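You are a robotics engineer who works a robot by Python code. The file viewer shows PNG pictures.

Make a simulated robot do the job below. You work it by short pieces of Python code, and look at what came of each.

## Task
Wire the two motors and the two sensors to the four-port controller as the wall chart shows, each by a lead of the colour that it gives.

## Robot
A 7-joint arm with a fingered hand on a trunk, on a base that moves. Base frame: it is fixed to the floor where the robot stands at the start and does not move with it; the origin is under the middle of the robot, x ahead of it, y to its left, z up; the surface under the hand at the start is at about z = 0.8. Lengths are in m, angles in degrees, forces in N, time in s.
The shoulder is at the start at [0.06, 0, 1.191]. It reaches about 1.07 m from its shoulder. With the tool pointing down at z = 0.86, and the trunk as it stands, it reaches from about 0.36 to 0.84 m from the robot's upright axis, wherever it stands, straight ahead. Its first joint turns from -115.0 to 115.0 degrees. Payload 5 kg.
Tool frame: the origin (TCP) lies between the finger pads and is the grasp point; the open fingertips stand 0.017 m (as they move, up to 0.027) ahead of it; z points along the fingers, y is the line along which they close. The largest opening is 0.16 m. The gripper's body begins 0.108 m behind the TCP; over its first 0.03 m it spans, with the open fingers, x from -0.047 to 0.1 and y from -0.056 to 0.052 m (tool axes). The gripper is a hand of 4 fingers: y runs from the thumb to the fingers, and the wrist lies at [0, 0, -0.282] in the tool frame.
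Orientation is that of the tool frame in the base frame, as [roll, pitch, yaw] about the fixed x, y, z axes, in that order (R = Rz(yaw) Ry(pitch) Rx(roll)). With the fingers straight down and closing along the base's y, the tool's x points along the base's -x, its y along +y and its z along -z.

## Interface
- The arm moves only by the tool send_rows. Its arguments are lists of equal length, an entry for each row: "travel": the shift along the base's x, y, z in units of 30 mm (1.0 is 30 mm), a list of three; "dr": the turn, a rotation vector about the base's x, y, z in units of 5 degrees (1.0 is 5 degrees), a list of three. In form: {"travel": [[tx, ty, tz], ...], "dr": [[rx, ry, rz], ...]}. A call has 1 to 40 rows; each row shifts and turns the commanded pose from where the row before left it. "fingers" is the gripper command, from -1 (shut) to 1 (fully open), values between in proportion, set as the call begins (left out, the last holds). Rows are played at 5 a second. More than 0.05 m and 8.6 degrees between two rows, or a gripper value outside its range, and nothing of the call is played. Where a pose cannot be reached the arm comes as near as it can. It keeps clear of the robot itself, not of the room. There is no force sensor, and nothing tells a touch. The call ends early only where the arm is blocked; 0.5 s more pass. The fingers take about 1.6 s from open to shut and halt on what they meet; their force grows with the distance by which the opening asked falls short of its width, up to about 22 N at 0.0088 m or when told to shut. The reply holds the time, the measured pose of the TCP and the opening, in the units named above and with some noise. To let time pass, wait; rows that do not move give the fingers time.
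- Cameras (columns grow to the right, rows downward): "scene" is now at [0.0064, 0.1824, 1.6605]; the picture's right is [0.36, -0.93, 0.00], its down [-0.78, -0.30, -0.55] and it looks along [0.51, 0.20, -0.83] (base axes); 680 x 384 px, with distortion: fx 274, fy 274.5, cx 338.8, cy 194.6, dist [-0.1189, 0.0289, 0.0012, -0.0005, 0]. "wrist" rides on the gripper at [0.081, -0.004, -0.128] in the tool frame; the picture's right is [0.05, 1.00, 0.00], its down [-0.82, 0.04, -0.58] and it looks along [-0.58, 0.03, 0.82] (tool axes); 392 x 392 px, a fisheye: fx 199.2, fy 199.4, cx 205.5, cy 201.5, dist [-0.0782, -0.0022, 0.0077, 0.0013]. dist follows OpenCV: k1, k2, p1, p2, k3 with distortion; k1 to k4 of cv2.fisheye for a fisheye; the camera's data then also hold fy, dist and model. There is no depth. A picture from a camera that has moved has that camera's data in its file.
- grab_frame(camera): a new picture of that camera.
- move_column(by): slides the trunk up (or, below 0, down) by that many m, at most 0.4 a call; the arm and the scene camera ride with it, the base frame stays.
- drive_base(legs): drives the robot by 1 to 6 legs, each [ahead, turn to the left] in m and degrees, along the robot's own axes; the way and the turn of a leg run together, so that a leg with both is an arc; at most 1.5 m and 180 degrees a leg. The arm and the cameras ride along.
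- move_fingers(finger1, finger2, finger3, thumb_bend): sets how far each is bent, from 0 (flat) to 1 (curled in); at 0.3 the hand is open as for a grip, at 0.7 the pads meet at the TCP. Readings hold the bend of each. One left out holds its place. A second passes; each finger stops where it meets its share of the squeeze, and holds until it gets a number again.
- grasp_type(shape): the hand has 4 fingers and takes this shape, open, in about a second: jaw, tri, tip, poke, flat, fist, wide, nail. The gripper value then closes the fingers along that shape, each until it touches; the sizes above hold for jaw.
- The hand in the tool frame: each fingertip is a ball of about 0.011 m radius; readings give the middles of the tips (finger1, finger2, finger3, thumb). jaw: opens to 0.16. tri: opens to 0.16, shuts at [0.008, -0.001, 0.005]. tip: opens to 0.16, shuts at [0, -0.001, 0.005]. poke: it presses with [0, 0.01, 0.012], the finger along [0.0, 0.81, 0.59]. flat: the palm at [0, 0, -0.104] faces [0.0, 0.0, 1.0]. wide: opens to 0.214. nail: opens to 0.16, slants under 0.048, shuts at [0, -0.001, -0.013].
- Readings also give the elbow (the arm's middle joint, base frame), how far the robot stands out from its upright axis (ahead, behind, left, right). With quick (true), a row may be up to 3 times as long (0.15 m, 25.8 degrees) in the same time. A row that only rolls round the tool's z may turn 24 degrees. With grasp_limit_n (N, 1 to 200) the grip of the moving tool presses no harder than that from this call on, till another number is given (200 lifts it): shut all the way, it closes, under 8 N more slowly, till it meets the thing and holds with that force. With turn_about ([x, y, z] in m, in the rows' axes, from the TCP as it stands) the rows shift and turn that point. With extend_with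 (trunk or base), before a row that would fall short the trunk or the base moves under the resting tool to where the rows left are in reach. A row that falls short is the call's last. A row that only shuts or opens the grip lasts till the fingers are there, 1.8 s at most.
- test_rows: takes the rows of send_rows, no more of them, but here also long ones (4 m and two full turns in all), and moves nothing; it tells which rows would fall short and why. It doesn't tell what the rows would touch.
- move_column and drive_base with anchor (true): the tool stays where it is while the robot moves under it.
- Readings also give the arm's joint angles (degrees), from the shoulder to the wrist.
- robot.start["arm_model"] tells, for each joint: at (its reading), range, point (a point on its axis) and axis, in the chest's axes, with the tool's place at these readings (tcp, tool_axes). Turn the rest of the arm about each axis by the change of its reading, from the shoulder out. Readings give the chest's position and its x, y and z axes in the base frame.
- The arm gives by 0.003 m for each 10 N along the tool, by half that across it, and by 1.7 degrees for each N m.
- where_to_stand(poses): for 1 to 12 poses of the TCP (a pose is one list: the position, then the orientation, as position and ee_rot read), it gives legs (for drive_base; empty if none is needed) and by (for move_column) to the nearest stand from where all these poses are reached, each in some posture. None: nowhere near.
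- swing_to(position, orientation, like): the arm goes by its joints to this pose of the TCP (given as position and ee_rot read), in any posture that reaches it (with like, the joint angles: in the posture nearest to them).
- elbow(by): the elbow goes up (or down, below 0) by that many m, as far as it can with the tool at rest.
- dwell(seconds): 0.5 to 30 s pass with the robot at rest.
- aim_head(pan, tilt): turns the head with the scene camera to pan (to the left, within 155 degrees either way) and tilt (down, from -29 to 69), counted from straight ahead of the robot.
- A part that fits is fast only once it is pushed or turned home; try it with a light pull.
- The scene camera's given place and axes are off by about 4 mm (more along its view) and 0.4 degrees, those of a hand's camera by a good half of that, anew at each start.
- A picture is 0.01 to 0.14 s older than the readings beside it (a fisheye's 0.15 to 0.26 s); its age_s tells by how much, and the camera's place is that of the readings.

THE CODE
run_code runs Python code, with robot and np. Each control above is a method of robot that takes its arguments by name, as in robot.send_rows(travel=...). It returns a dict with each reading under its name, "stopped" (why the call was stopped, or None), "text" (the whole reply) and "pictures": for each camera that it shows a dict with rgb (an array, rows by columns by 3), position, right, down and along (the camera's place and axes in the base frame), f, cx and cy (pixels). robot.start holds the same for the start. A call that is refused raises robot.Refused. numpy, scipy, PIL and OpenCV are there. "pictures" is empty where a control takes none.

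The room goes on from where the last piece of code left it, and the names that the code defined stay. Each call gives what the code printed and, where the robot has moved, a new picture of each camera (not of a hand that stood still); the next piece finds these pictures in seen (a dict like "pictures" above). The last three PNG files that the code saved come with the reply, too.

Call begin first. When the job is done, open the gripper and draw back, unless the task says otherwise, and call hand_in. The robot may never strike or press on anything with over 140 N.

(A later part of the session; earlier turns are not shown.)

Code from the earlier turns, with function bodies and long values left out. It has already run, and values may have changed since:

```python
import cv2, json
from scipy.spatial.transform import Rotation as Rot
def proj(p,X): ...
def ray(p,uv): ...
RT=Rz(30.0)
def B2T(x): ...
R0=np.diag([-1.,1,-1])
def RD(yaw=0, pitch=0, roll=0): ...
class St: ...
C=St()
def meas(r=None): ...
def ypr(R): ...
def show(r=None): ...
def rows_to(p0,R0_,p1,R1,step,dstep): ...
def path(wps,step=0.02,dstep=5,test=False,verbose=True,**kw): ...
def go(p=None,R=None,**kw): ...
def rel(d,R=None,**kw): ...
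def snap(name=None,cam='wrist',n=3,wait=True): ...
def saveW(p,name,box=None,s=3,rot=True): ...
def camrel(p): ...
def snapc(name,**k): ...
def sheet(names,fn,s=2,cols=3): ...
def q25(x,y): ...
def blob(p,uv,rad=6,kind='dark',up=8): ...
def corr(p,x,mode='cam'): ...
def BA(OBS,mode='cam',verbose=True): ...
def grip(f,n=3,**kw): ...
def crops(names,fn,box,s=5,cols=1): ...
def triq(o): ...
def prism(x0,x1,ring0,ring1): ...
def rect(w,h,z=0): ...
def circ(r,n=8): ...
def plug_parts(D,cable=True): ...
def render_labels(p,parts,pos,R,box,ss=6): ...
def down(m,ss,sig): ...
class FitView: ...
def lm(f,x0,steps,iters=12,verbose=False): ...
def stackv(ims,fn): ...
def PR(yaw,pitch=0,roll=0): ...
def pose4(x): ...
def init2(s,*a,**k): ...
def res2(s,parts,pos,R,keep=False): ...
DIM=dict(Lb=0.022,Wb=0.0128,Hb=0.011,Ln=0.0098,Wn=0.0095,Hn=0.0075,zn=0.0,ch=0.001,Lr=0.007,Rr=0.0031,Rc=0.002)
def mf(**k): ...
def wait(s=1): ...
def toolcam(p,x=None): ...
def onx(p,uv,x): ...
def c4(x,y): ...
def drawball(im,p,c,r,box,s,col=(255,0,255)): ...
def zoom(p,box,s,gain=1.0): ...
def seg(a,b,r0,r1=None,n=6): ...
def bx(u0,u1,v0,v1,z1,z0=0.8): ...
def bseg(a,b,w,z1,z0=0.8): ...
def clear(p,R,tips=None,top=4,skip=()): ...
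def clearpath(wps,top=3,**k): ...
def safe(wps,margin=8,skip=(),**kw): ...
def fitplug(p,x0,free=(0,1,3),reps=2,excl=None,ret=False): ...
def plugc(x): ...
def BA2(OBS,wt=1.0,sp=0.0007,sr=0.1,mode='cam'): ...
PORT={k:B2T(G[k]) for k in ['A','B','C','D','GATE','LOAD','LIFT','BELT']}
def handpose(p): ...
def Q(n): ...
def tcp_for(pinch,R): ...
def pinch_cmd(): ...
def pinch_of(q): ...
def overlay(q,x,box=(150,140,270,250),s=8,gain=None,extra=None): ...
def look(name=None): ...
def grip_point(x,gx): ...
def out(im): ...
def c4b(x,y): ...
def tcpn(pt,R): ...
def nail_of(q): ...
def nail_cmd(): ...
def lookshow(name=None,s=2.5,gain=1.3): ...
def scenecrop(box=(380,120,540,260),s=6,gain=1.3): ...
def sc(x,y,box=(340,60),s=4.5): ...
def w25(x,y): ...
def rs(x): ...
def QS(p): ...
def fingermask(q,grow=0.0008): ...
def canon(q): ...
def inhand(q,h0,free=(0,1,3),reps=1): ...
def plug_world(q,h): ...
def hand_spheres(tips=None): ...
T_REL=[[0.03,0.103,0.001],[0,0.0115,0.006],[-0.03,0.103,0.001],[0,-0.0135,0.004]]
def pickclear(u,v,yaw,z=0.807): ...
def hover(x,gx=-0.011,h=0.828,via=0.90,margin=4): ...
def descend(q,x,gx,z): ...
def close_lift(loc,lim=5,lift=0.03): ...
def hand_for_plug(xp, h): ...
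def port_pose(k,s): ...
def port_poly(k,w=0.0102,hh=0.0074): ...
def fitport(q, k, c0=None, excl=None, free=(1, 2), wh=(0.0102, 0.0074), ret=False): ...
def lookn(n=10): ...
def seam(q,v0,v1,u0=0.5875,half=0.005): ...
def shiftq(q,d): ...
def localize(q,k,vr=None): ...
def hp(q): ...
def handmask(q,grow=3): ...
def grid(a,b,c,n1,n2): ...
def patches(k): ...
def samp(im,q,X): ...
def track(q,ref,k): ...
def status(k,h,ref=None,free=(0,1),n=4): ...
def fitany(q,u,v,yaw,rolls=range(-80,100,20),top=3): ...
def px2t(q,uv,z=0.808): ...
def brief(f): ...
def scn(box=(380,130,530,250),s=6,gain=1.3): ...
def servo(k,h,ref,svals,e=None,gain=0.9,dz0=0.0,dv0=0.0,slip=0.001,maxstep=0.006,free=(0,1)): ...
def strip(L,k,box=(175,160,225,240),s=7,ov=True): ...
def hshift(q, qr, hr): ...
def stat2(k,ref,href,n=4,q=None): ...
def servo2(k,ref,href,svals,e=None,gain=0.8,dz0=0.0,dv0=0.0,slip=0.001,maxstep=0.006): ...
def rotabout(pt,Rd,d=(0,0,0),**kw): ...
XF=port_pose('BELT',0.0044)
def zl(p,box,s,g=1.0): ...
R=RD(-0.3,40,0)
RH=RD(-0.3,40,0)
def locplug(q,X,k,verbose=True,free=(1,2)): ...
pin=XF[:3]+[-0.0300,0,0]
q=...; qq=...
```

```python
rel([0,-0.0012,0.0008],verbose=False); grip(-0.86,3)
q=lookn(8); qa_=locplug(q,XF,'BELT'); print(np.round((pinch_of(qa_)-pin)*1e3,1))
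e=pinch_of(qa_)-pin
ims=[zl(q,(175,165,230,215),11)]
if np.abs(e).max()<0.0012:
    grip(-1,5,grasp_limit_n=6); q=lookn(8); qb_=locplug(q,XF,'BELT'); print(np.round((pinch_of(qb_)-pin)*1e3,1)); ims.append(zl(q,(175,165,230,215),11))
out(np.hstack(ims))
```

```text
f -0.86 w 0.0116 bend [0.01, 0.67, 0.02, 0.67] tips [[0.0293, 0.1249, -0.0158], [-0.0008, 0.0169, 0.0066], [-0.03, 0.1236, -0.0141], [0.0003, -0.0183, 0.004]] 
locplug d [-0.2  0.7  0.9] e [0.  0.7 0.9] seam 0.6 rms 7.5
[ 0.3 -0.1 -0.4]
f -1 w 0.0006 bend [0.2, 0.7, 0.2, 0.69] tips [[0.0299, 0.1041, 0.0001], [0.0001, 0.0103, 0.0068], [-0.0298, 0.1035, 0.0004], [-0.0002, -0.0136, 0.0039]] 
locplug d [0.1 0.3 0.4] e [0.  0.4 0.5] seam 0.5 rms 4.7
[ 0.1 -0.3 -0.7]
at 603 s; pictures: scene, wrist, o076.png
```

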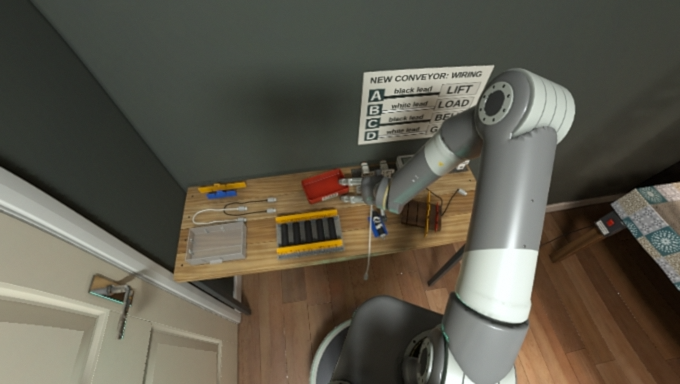

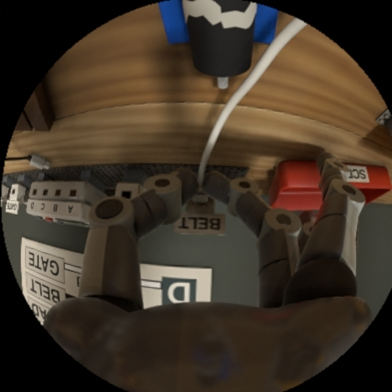

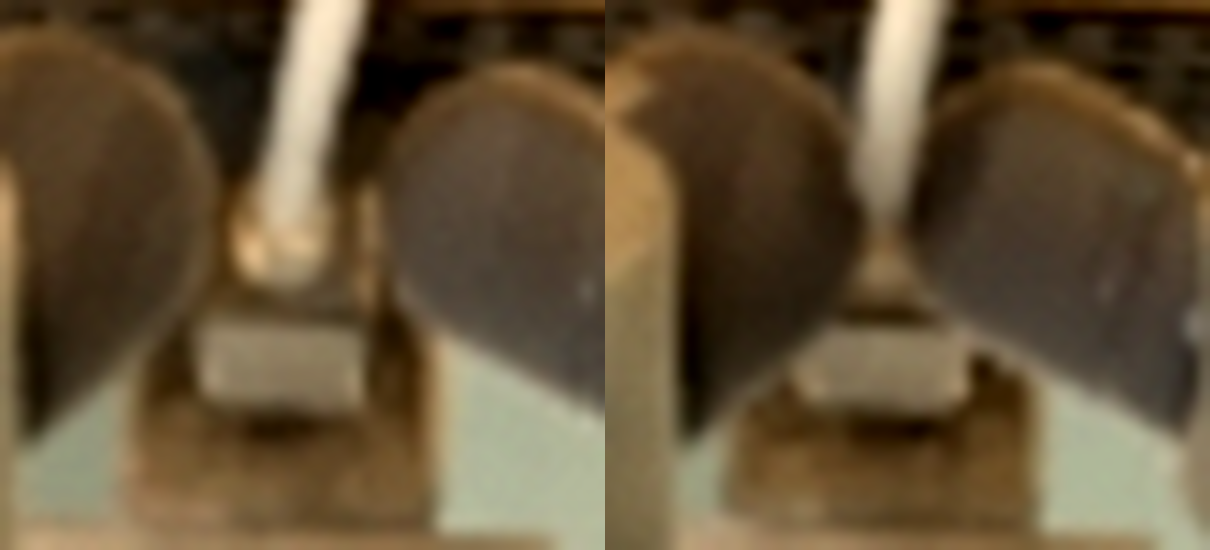

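```python
ims=[]
for i in range(2):
    grip(-0.87,2); rel([0.0016,0,0.0003],verbose=False); grip(-1,5,grasp_limit_n=6)
    q=lookn(8); qb_=locplug(q,XF,'BELT'); print(np.round((pinch_of(qb_)-pin)*1e3,1),np.round((pinch_of(q)-pin)*1e3,1),C.last['grip_width']); ims.append(zl(q,(175,165,230,215),11))
out(np.hstack(ims))
```

```text
f -0.87 w 0.0103 bend [0.02, 0.67, 0.02, 0.67] tips [[0.0302, 0.1239, -0.0149], [-0.0001, 0.0158, 0.0059], [-0.0298, 0.1245, -0.015], [0.0005, -0.0179, 0.0046]] 
f -1 w 0.0045 bend [0.24, 0.69, 0.25, 0.69] tips [[0.0303, 0.0975, 0.0025], [0.0003, 0.0131, 0.0059], [-0.0301, 0.0973, 0.0037], [-0.0001, -0.0151, 0.0038]] 
locplug d [-0.6  0.6  1.3] e [0.  0.7 1.2] seam 0.5 rms 5.9
[ 1.6 -0.1  0.7] [ 2.2 -0.8 -0.6] 0.0043
f -0.87 w 0.0104 bend [0.01, 0.67, 0.02, 0.67] tips [[0.0302, 0.1239, -0.0139], [-0.0002, 0.016, 0.0062], [-0.0301, 0.1231, -0.0119], [0.0005, -0.0183, 0.0034]] 
f -1 w 0.0084 bend [0.16, 0.69, 0.16, 0.68] tips [[0.0299, 0.1079, -0.0013], [-0.0009, 0.0137, 0.0054], [-0.0298, 0.1054, -0.0003], [0.0003, -0.0154, 0.004]] 
locplug d [0.  1.2 0.3] e [0.  1.3 0.3] seam 0.3 rms 4.3
[ 4.  -0.1 -0.2] [ 4.  -1.3 -0.5] 0.0084
at 610 s; pictures: scene, wrist, o077.png
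```

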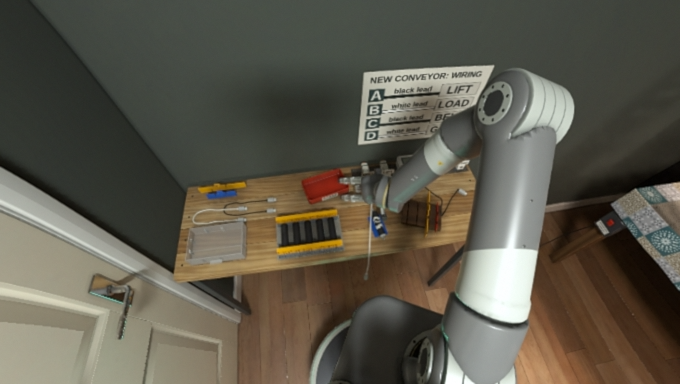

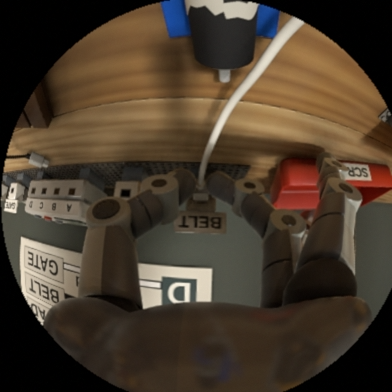

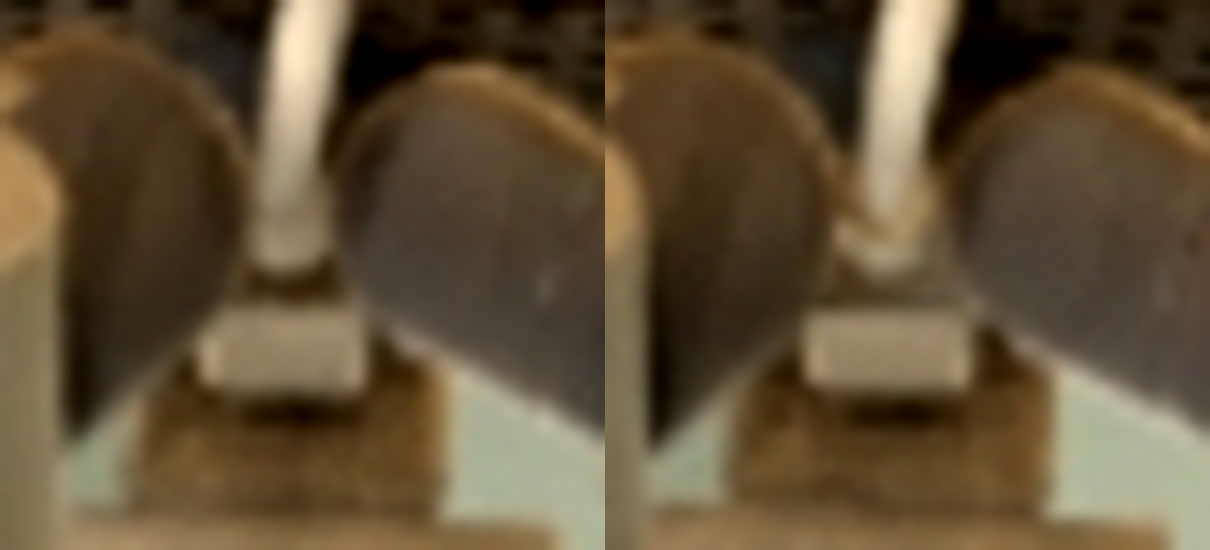

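```python
grip(-0.74,3)
rel([-0.006,0,0.022],step=0.004,verbose=False)
RH=RD(-0.3,10,0)
safe([([0.60,-0.05,0.93],None,0.008),([0.60,-0.05,0.93],RH,0.008)],margin=3,dstep=5)
mf(finger3=1.0,finger2=0.64,thumb_bend=0.64,finger1=0.0); wait(4); wait(4)
q=lookn(6)
out(overlay(q,XF,box=(130,130,300,300),s=4))
```

```text
f -0.74 w 0.0199 bend [0.02, 0.65, 0.02, 0.65] tips [[0.0294, 0.1238, -0.0139], [0.0, 0.021, 0.0055], [-0.0309, 0.1238, -0.0138], [0.0005, -0.0226, 0.0042]] 
clear [(27.3, 'f1', 'conv'), (32.7, 'f2tip', 'BELT')]
t 617.2 uvz [ 0.5996 -0.0441  0.9323] ypr [-0.1 10.1 -0.2] cmd [ 0.6  -0.05  0.93] w 0.0199 J [-48.1, 33.3, -23.7, 112.4, 18.5, 33.5, -122.4] stop None
{'finger3': 1.0, 'finger2': 0.64, 'thumb_bend': 0.64, 'finger1': 0.0} w 0.139 bend [0.01, 0.64, 0.13, 0.64] tips [[0.03, 0.1247, -0.0154], [0.0, 0.0222, 0.0057], [-0.0307, 0.1128, -0.0054], [-0.0004, -0.0236, 0.0041]] 
w 0.139 bend [0.01, 0.64, 0.47, 0.64] tips [[0.03, 0.1247, -0.0154], [0.0, 0.0222, 0.0057], [-0.0297, 0.0527, 0.0143], [-0.0004, -0.0236, 0.0041]]
w 0.1392 bend [0.01, 0.64, 0.75, 0.64] tips [[0.03, 0.1247, -0.0154], [0.0, 0.0222, 0.0057], [-0.0307, -0.0031, 0.002], [0.0001, -0.0243, 0.0041]]
at 627 s; pictures: scene, wrist, o078.png
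```

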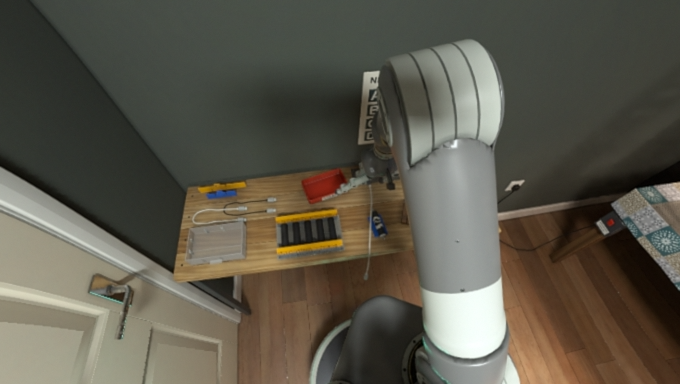

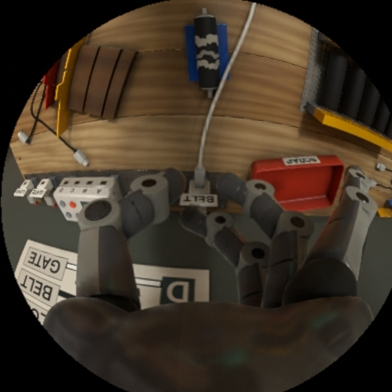

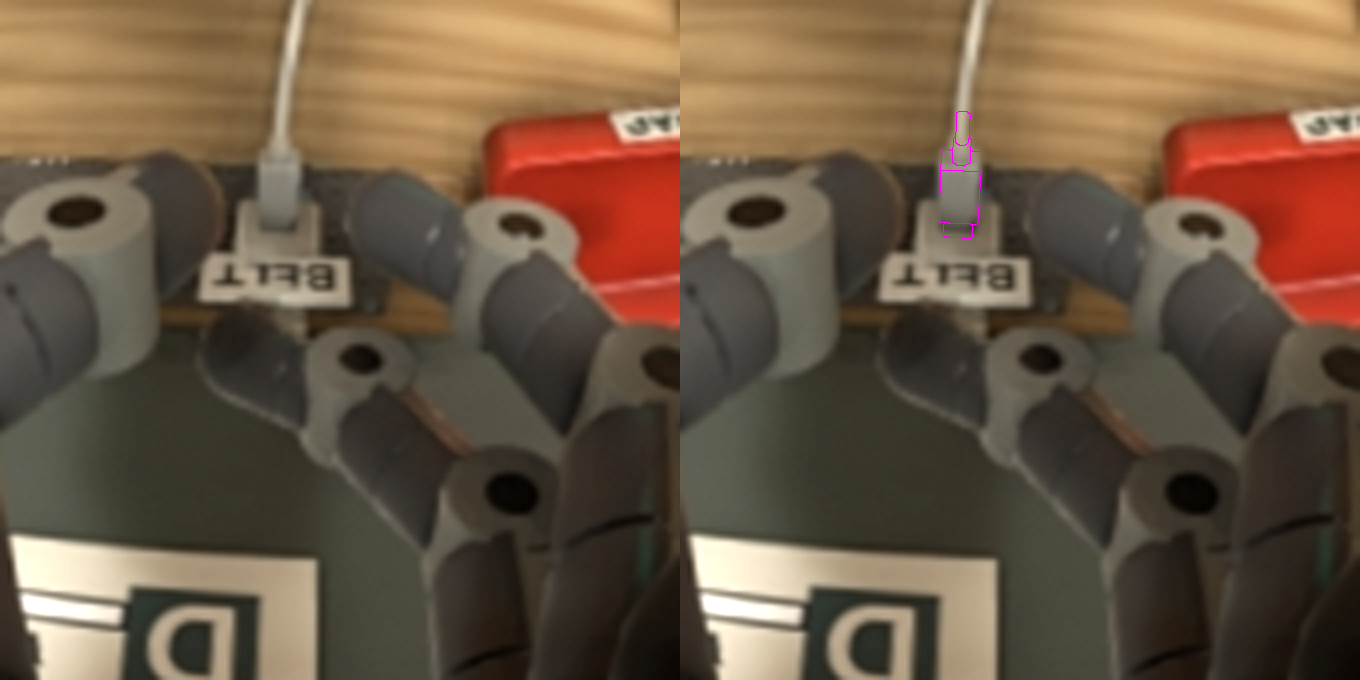

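```python
wait(4); wait(1)
TT=np.array(C.last['fingertips'])
q=lookn(6)
for k in PORT:
    p_=port_pose(k,0.0093)[:3]+[-0.019,0,0]; T=TT.copy(); T[1,1]=0.0155;T[3,1]=-0.0175; print(k,clear(tcp_for(p_,RH),RH,T,top=3))
tc=toolcam(q); im=zoom(q,(130,130,330,320),5,1.6)
for c,r in hand_spheres()['f3']:
    uv=proj(tc,c)[0]; rr=200*np.arcsin(r/np.linalg.norm(c-tc['position'])); cv2.circle(im,tuple(int(a) for a in (uv-[130,130]+.5)*5),int(rr*5),(255,0,255),1)
out(im)
```

```text
w 0.1392 bend [0.01, 0.64, 0.85, 0.64] tips [[0.03, 0.1247, -0.0154], [0.0, 0.0222, 0.0057], [-0.0308, -0.021, -0.0151], [0.0001, -0.0243, 0.0041]]
w 0.1392 bend [0.01, 0.64, 0.86, 0.64] tips [[0.03, 0.1247, -0.0154], [0.0, 0.0222, 0.0057], [-0.0288, -0.022, -0.0186], [0.0001, -0.0243, 0.0041]]
A [(-17.2, 'f3', 'ctrl'), (6.8, 'thtip', 'ctrl'), (7.5, 'th', 'ctrl')]
B [(-17.2, 'f3', 'ctrl'), (7.0, 'thtip', 'ctrl'), (7.6, 'th', 'ctrl')]
C [(-17.2, 'f3', 'ctrl'), (7.1, 'thtip', 'ctrl'), (7.7, 'th', 'ctrl')]
D [(-11.9, 'f3', 'ctrl'), (7.4, 'thtip', 'ctrl'), (8.3, 'th', 'ctrl')]
GATE [(-14.0, 'f3', 'GATElab'), (0.7, 'f3', 'GATE'), (7.6, 'thtip', 'GATE')]
LOAD [(-14.0, 'f3', 'LOADlab'), (0.9, 'f3', 'LOAD'), (7.4, 'thtip', 'LOAD')]
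LIFT [(-14.8, 'f3', 'LIFTlab'), (-0.1, 'f3', 'LIFT'), (7.5, 'thtip', 'LIFT')]
BELT [(-14.1, 'f3', 'BELTlab'), (0.6, 'f3', 'BELT'), (7.8, 'thtip', 'BELT')]
at 632 s; pictures: scene, wrist, o079.png
```

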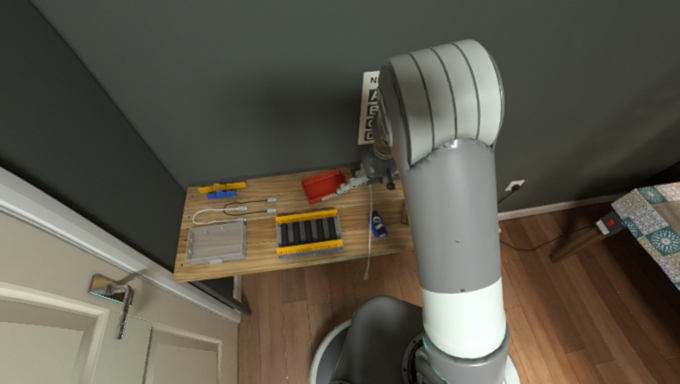

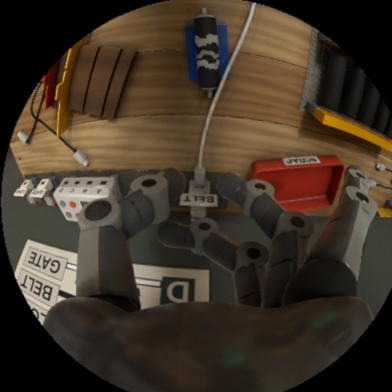

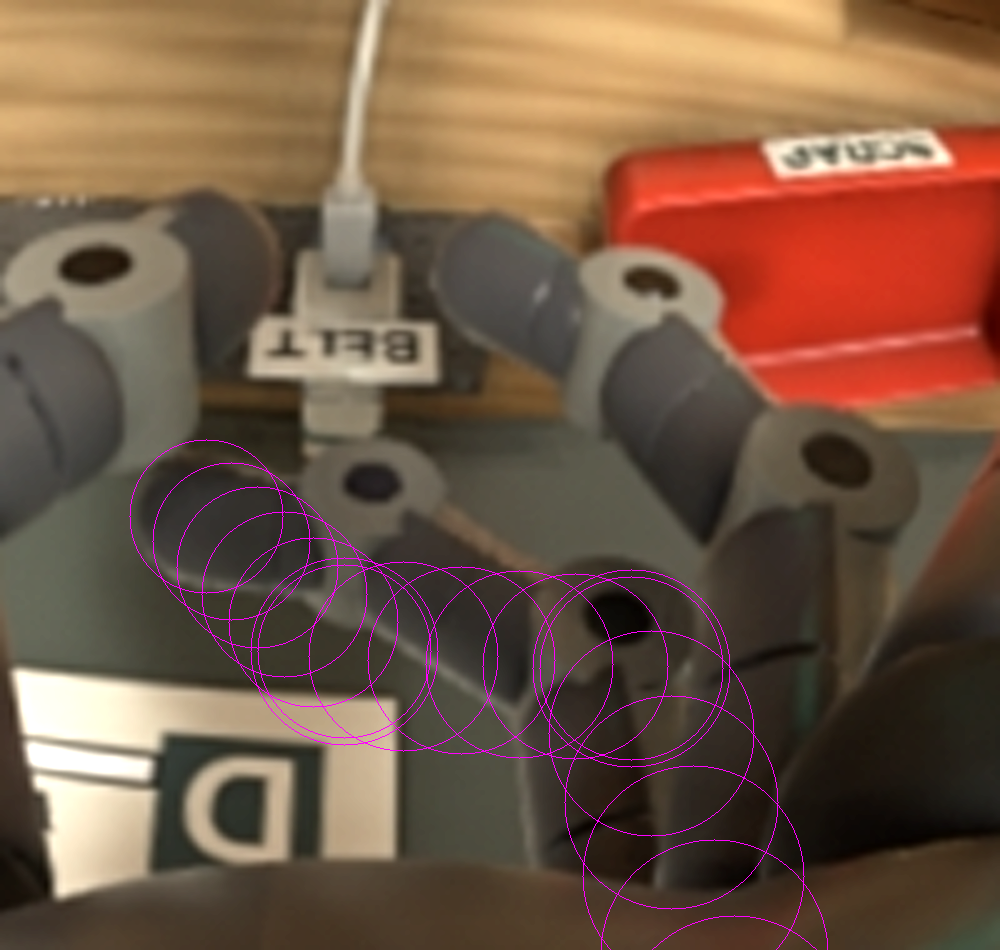

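```python
def setlim(n):
    C.last=robot.send_rows(travel=[[0,0,0]],dr=[[0,0,0]],grasp_limit_n=n); print('lim',n,C.last['bend'],C.last['fingertips'])
wait(2)
setlim(12)
mf(finger3=1.0); wait(2); wait(2)
```

```text
w 0.1392 bend [0.01, 0.64, 0.91, 0.64] tips [[0.03, 0.1247, -0.0154], [0.0, 0.0222, 0.0057], [-0.0295, -0.026, -0.0296], [0.0001, -0.0243, 0.0041]]
lim 12 [0.0, 0.64, 0.92, 0.64] [[0.0305, 0.1256, -0.0168], [0.0, 0.0222, 0.0057], [-0.0295, -0.0258, -0.0344], [0.0001, -0.0243, 0.0041]]
{'finger3': 1.0} w 0.1403 bend [0.0, 0.64, 0.96, 0.64] tips [[0.0305, 0.1256, -0.0168], [0.0, 0.0222, 0.0057], [-0.0297, -0.0259, -0.0441], [0.0001, -0.0243, 0.0041]] 
w 0.1403 bend [0.0, 0.64, 1.0, 0.64] tips [[0.0305, 0.1256, -0.0168], [0.0, 0.0222, 0.0057], [-0.0298, -0.0243, -0.0515], [0.0001, -0.0243, 0.0041]]
w 0.1403 bend [0.0, 0.64, 1.0, 0.64] tips [[0.0305, 0.1256, -0.0168], [0.0, 0.0222, 0.0057], [-0.0298, -0.0243, -0.0515], [0.0001, -0.0243, 0.0041]]
at 640 s; pictures: scene, wrist
```

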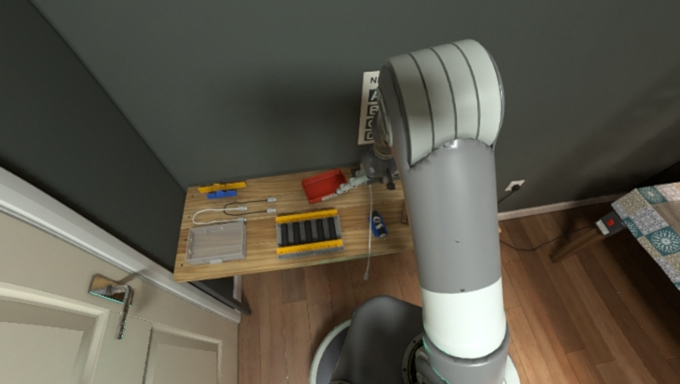

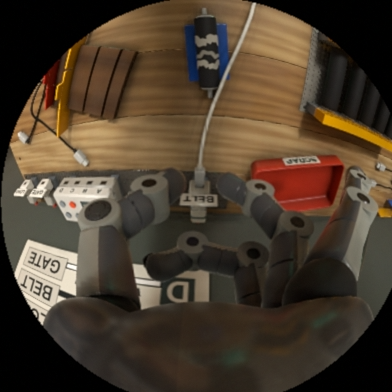

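```python
q=lookn(6); tc=toolcam(q)
for uv in ((192,242),(254,253)):
    r=ray(tc,uv)[0]; t=(-0.03+0.0115-tc['position'][0])/r[0]; print(tc['position']+t*r)
_hs2=hand_spheres
def hand_spheres(tips=None):
    t=np.array(tips if tips is not None else C.last['fingertips']); H=_hs2(t)
    if t[2][2]<-0.04:
        a=np.array([-0.03,-0.004,-0.0365]); b=np.array([-0.03,0.038,-0.047])
        H['f3']=seg(t[2],a,0.010,0.0115,4)+seg(a,b,0.0115,0.014,7)+seg(b,[-0.03,0.045,-0.105],0.014)
    return H
im=zoom(q,(130,180,310,310),5,2.2)
for c,r in hand_spheres()['f3']:
    uv=proj(tc,c)[0]; rr=200*np.arcsin(r/np.linalg.norm(c-tc['position'])); cv2.circle(im,tuple(int(a) for a in (uv-[130,180]+.5)*5),int(rr*5),(255,0,255),1)
out(im)
TT=np.array(C.last['fingertips']); TT[1,1]=0.0155;TT[3,1]=-0.0175
for pit in (5,10,15,20):
  R=RD(-0.3,pit,0)
  for gx in (0.019,0.0255):
    print(pit,gx,['%s %.0f %s/%s'%((k,)+clear(tcp_for(port_pose(k,0.0093)[:3]+[-gx,0,0],R),R,TT,top=1)[0]) for k in ('B','GATE','LIFT')])
```

```text
[-0.0185 -0.0047 -0.0386]
[-0.0185  0.0361 -0.0476]
5 0.019 ['B -1 f3/ctrl', 'GATE -3 f3/GATElab', 'LIFT -3 f3/LIFTlab']
5 0.0255 ['B -1 f3/ctrl', 'GATE -3 f3/GATElab', 'LIFT -3 f3/LIFTlab']
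10 0.019 ['B 1 f3/ctrl', 'GATE -1 f3/GATElab', 'LIFT -1 f3/LIFTlab']
10 0.0255 ['B 2 f3/ctrl', 'GATE -0 f3/GATElab', 'LIFT -0 f3/LIFTlab']
15 0.019 ['B 3 f3/ctrl', 'GATE 1 f3/GATElab', 'LIFT 1 f3/LIFTlab']
15 0.0255 ['B 4 f3/ctrl', 'GATE 3 f3/GATElab', 'LIFT 3 f3/LIFTlab']
20 0.019 ['B 5 f3/ctrl', 'GATE 4 f3/GATElab', 'LIFT 4 f3/LIFTlab']
20 0.0255 ['B 8 f3/ctrl', 'GATE 7 f3/GATElab', 'LIFT 7 f3/LIFTlab']
at 641 s; pictures: scene, wrist, o080.png
```

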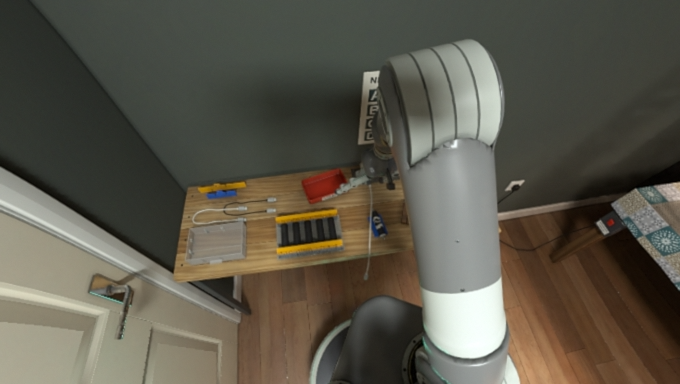

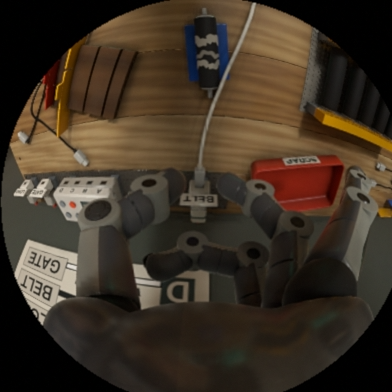

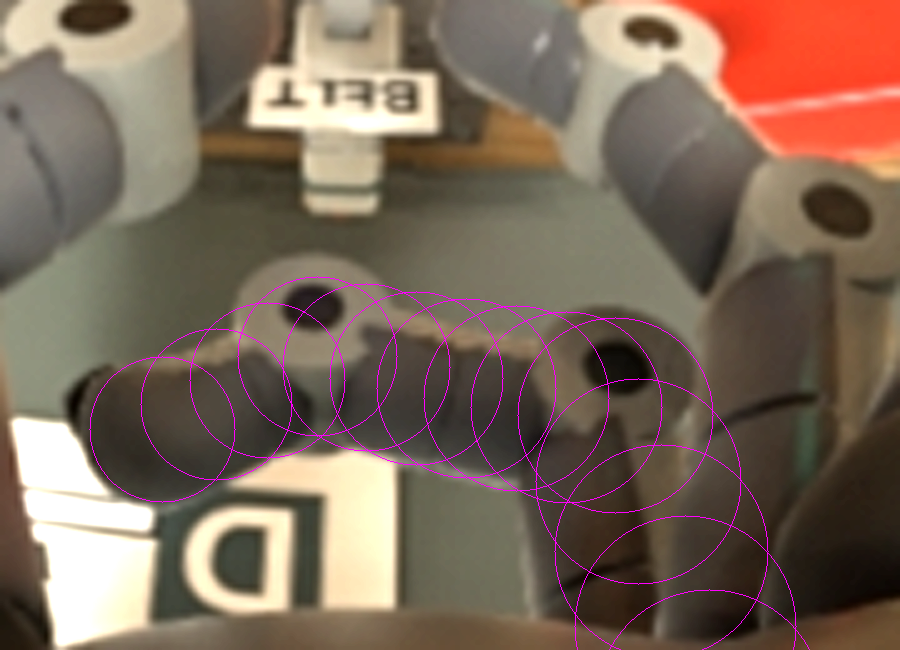

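```python
RH=RD(-0.3,22,0); pin=XF[:3]+[-0.018,0,0]
safe([(tcp_for(pin+[-0.02,-0.004,0.06],RH),RH,0.008),(tcp_for(pin+[-0.008,-0.004,0.025],RH),RH,0.005)],margin=3,dstep=4)
q=lookn(6); qq=locplug(q,XF,'BELT',free=(0,1)); print(np.round((pinch_of(qq)-pin)*1e3,1))
for off in ([-0.003,0,0.009],[-0.001,0,0.002],[0,0,0]):
    d=pin+off-pinch_of(qq); print(clear(B2T(C.p)+d,RH,top=2)); rel(d,step=0.003,verbose=False)
    q=lookn(8); qq=locplug(q,XF,'BELT',free=(0,1)); print(np.round((pinch_of(qq)-pin)*1e3,1),ypr(q['hand'][1]))
out(overlay(qq,XF,box=(160,140,250,230),s=9))
```

```text
clear [(20.8, 'thtip', 'BELTlab'), (21.2, 'f2tip', 'BELT')]
t 643.9 uvz [ 0.6479 -0.0457  0.8683] ypr [-0.1 22.  -0.1] cmd [ 0.6463 -0.0506  0.8662] w 0.1403 J [-32.9, 40.1, -5.3, 113.3, 34.2, 6.8, -127.1] stop None
locplug d [-0.   0.2  0.1] e [0.1 0.2 0. ] seam -0.0 rms 6.8
[-6.6  2.1 26.8]
[(15.3, 'f3', 'BELTlab'), (17.0, 'f2tip', 'BELT')]
locplug d [-0.4  0.7  0.4] e [0.1 0.7 0. ] seam -0.4 rms 8.4
[-3.6 -0.5 10.7] [-0.205  21.9252 -0.0866]
[(7.1, 'f3', 'BELTlab'), (14.4, 'f2tip', 'BELT')]
locplug d [-0.8  1.   1. ] e [0.7 1.  0. ] seam -0.6 rms 7.1
[-1.3  0.7  1.3] [-0.23   21.9331 -0.0782]
[(5.2, 'f3', 'BELTlab'), (12.9, 'f1', 'trayN')]
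locplug d [-0.4  0.3  1.5] e [1.8 0.3 0. ] seam -0.1 rms 7.4
[-0.2 -0.3 -0. ] [-0.1875 21.9739 -0.0747]
at 649 s; pictures: scene, wrist, o081.png
```

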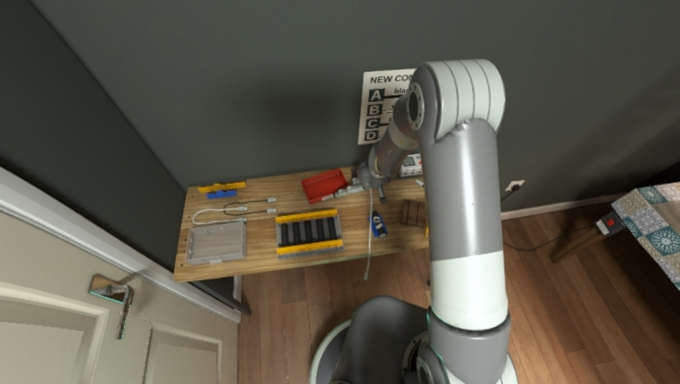

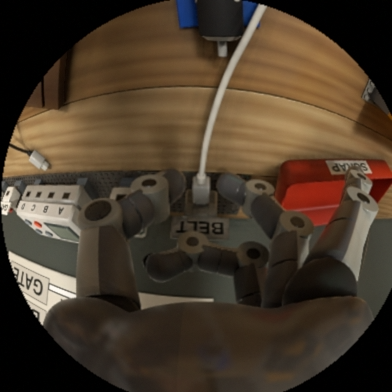

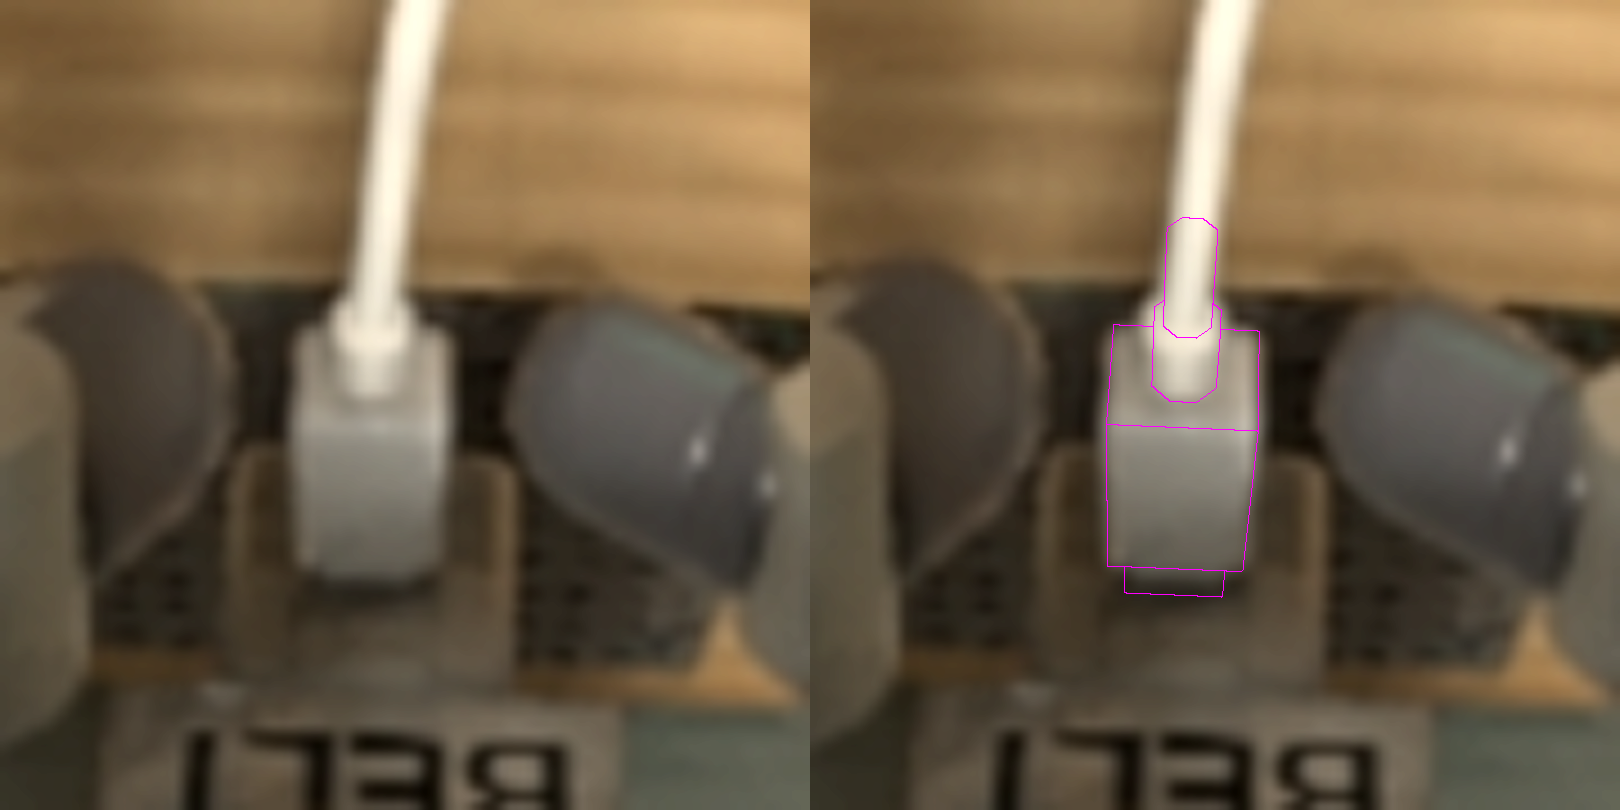

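```python
q0=qq
mf(finger2=0.76,thumb_bend=0.76); q1=lookn(6); wait(2); q2=lookn(6)
qq=locplug(q2,XF,'BELT',free=(0,1)); print(np.round((pinch_of(qq)-pin)*1e3,1))
out(np.hstack([zl(k,(172,160,232,220),9) for k in(q0,q1,q2)]))
```

```text
{'finger2': 0.76, 'thumb_bend': 0.76} w 0.1301 bend [0.0, 0.67, 1.0, 0.68] tips [[0.0305, 0.1256, -0.0168], [0.0004, 0.0173, 0.0037], [-0.0298, -0.0243, -0.0515], [0.0003, -0.0144, 0.0033]] 
w 0.1301 bend [0.0, 0.67, 1.0, 0.68] tips [[0.0305, 0.1256, -0.0168], [0.0004, 0.0173, 0.0037], [-0.0298, -0.0243, -0.0515], [0.0003, -0.0144, 0.0033]]
locplug d [-0.6 -2.4  1.4] e [ 1.6 -2.5  0. ] seam -0.2 rms 10.4
[-0.1 -3.5 -0.3]
at 654 s; pictures: scene, wrist, o082.png
```

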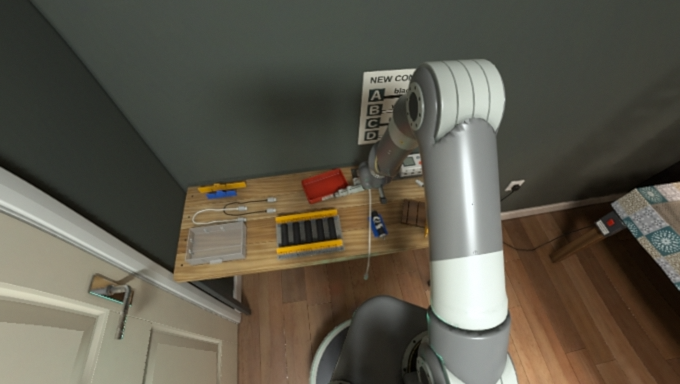

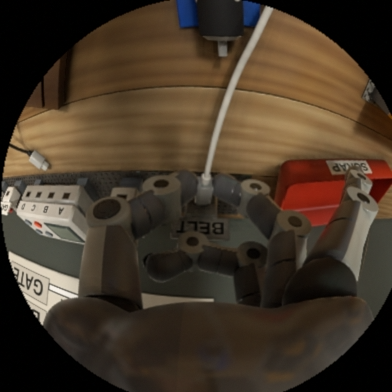

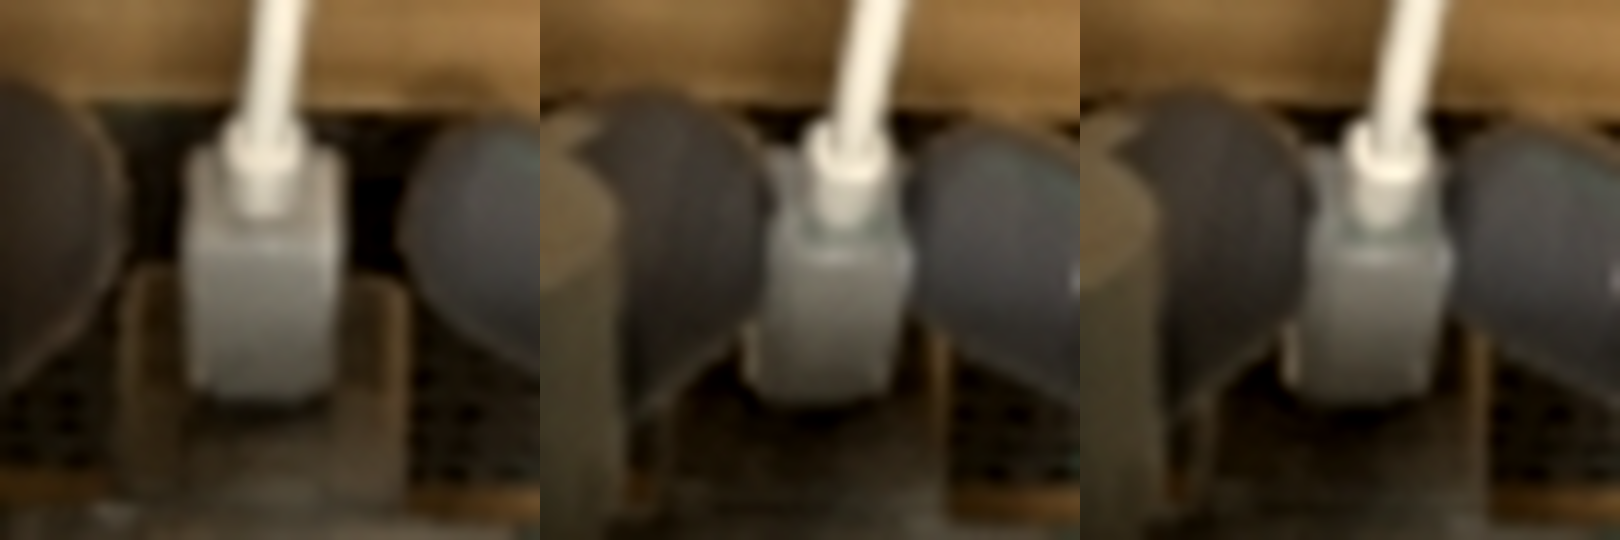

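```python
rel([0,-0.0027,0],step=0.001,verbose=False); q3=lookn(8); print(C.last['fingertips'],np.round((pinch_of(q3)-pinch_of(q2))*1e3,1))
x,rms,fv=fitplug(q3,XF,free=(0,1,3,5),excl=fingermask(q3)); print(x,rms)
x0_,rms,fv=fitplug(q0,XF,free=(0,1,3,5),excl=fingermask(q0)); print(x0_,rms)
out(np.hstack([zl(k,(172,160,232,220),9) for k in(q0,q2,q3)]))
```

```text
[[0.0305, 0.1256, -0.0168], [0.0005, 0.0183, 0.0051], [-0.0298, -0.0243, -0.0515], [0.0003, -0.0144, 0.0033]] [-0.6 -4.1  0.3]
[ 0.6729 -0.0478  0.8361  1.3873  0.     -3.3362] 8.39307074031359
[ 0.6738 -0.0468  0.8361  0.609   0.      3.6466] 7.285209626990449
at 656 s; pictures: scene, wrist, o083.png
```

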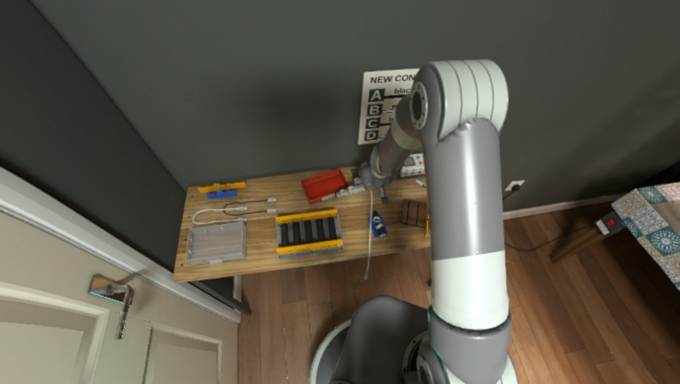

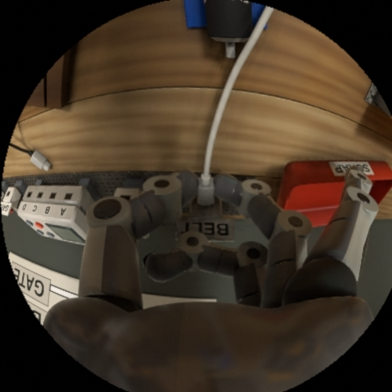

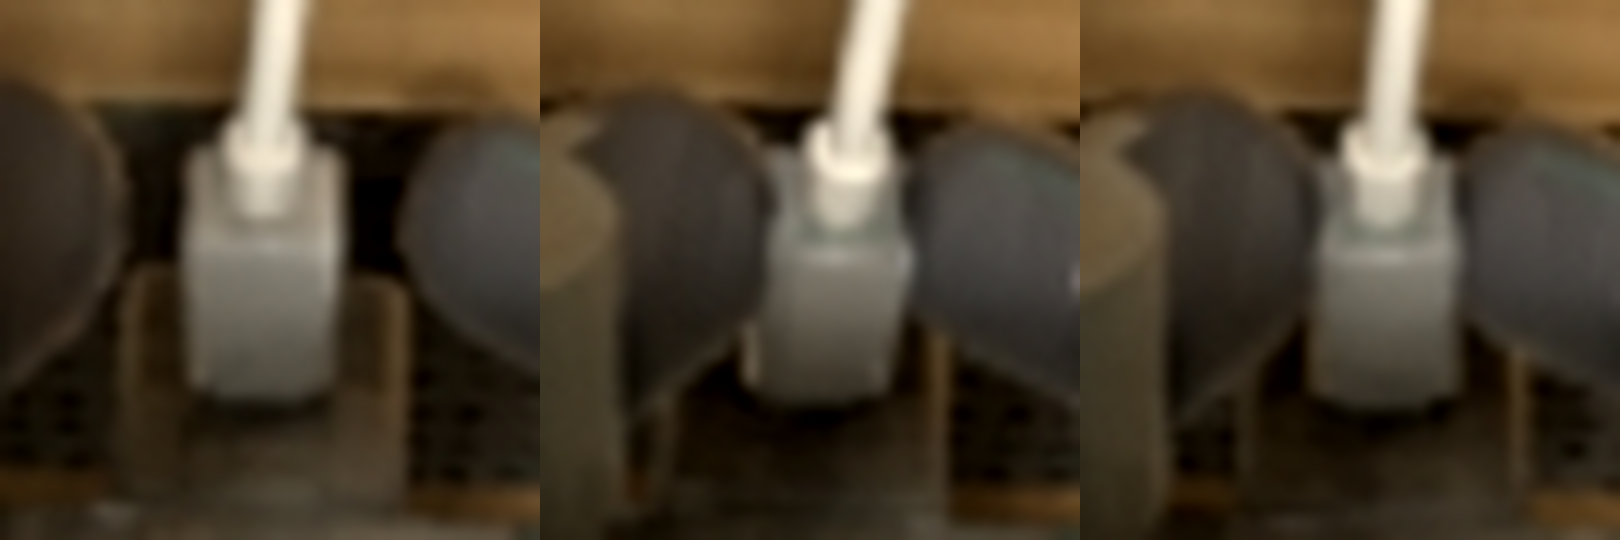

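```python
def to_hand(q,x):
    t,R=q['hand']; M=R@R0.T; y,p_,r_=Rot.from_matrix(M.T@PR(*x[3:6])).as_euler('ZYX',degrees=True)
    return np.r_[M.T@(x[:3]-t),y,-p_,r_]
fm=lambda h: np.round(h*[1e3,1e3,1e3,1,1,1],1)
qq=locplug(q3,XF,'BELT',free=(0,1)); hB=to_hand(qq,XF); print(fm(hB))
L=[]
for d in ([-0.004,0,0],[-0.006,0,0],[-0.012,0,0.002]):
    rel(d,step=0.002,verbose=False); q=lookn(8); h,rms,fv=inhand(q,hB,free=(0,1,3,4),reps=2); print(fm(h),round(rms,1),C.last['fingertips'][1::2]); L.append(q)
REFB=localize(q,'BELT'); w=plug_world(REFB,h); print(w)
out(np.hstack([zl(k,(178,165,233,225),8) for k in [q3]+L]))
out(overlay(REFB,w,box=(165,150,245,240),s=9,extra=[port_poly('BELT')]))
```

```text
locplug d [-0.6  1.2  1.3] e [1.4 1.4 0. ] seam -0.3 rms 8.9
[ 17.4   3.4 -12.3  -0.1 -21.9  -0. ]
[ 18.4   4.  -12.3   1.4 -30.5  -0. ] 6.0 [[0.0005, 0.0183, 0.0051], [0.0003, -0.0144, 0.0033]]
[ 16.2   3.6 -12.3   0.8 -31.7  -0. ] 6.2 [[0.0005, 0.0183, 0.0051], [0.0003, -0.0144, 0.0033]]
[ 15.2   3.7 -12.3   1.  -33.   -0. ] 5.8 [[0.0005, 0.0183, 0.0051], [0.0003, -0.0144, 0.0033]]
localize d [-0.4   0.3   0.01] seam sd 0.1
[  0.6508  -0.0472   0.8366   0.6434 -11.0352  -0.4625]
at 662 s; pictures: scene, wrist, o084.png, o085.png
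```

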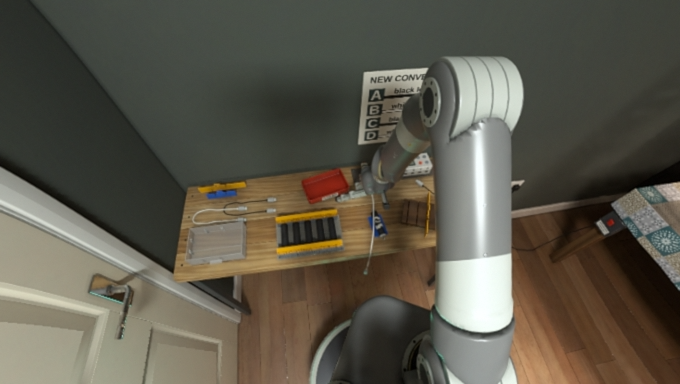

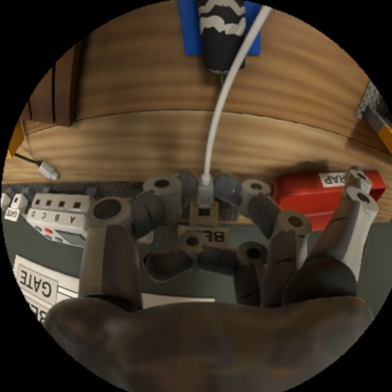

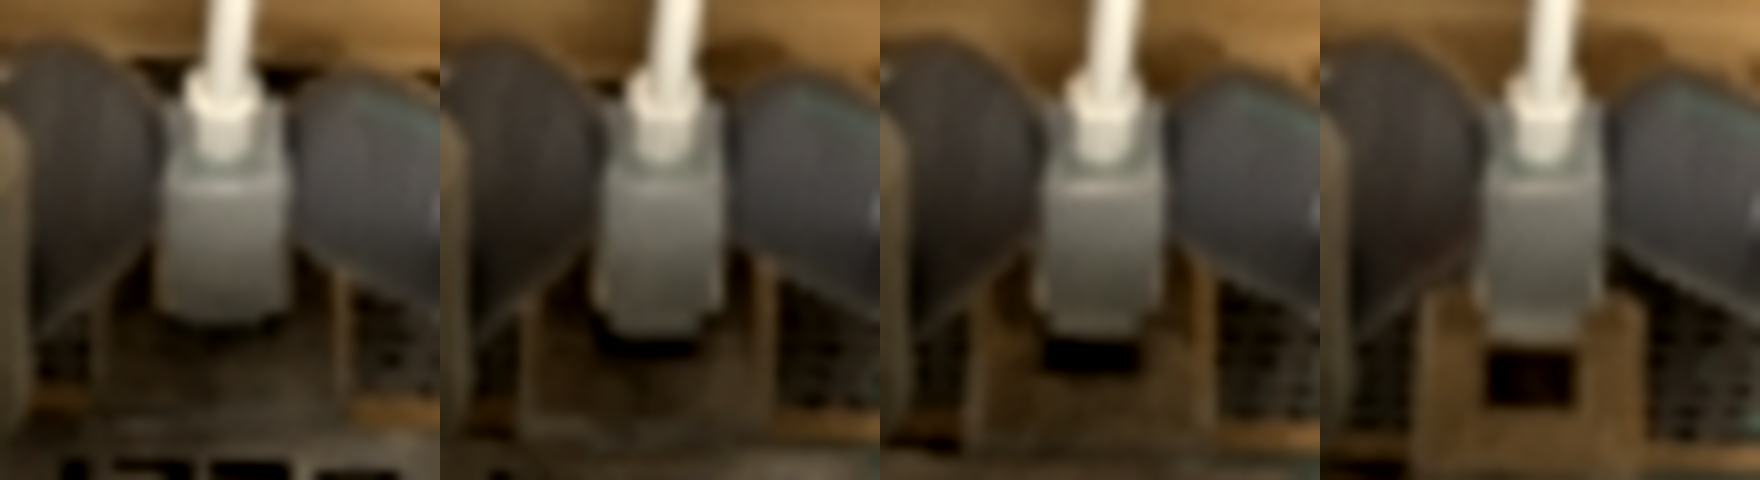

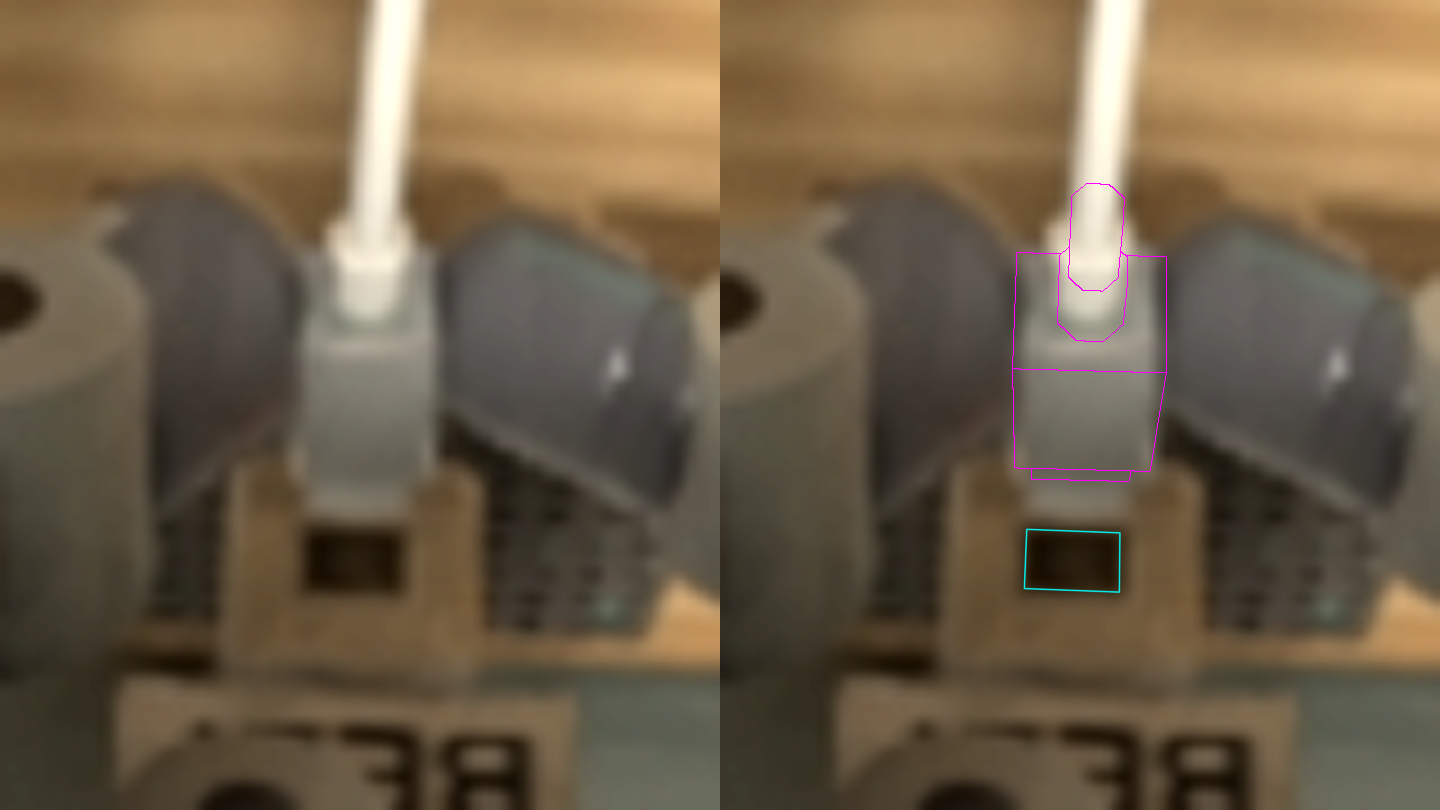

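```python
w=plug_world(REFB,hB); print((w[:3]+PR(*w[3:6])@[DIM['Ln'],0,0]-PORT['BELT'])*1e3,w[3:])
for k in [q3]+L: print(fm(hshift(k,q3,hB)[0]), np.round((k['hand'][0]-q3['hand'][0])*1e3,1))
h3=hB.copy(); h3[3]=0.8
out(overlay(REFB,plug_world(REFB,h3),box=(180,160,230,225),s=14,extra=[port_poly('BELT')]))
```

```text
[-17.1018  -0.4191   1.3326] [-0.289   0.0181 -0.0453]
[ 17.4   3.4 -12.3  -0.1 -21.9  -0. ] [0. 0. 0.]
[ 18.    3.8 -12.3  -0.1 -21.9  -0. ] [-3.9  2.  -1. ]
[ 17.8   3.7 -12.3  -0.1 -21.9  -0. ] [-10.5   1.    0.3]
[ 18.    3.8 -12.3  -0.1 -21.9  -0. ] [-21.7   0.6   2.6]
at 662 s; pictures: o086.png
```

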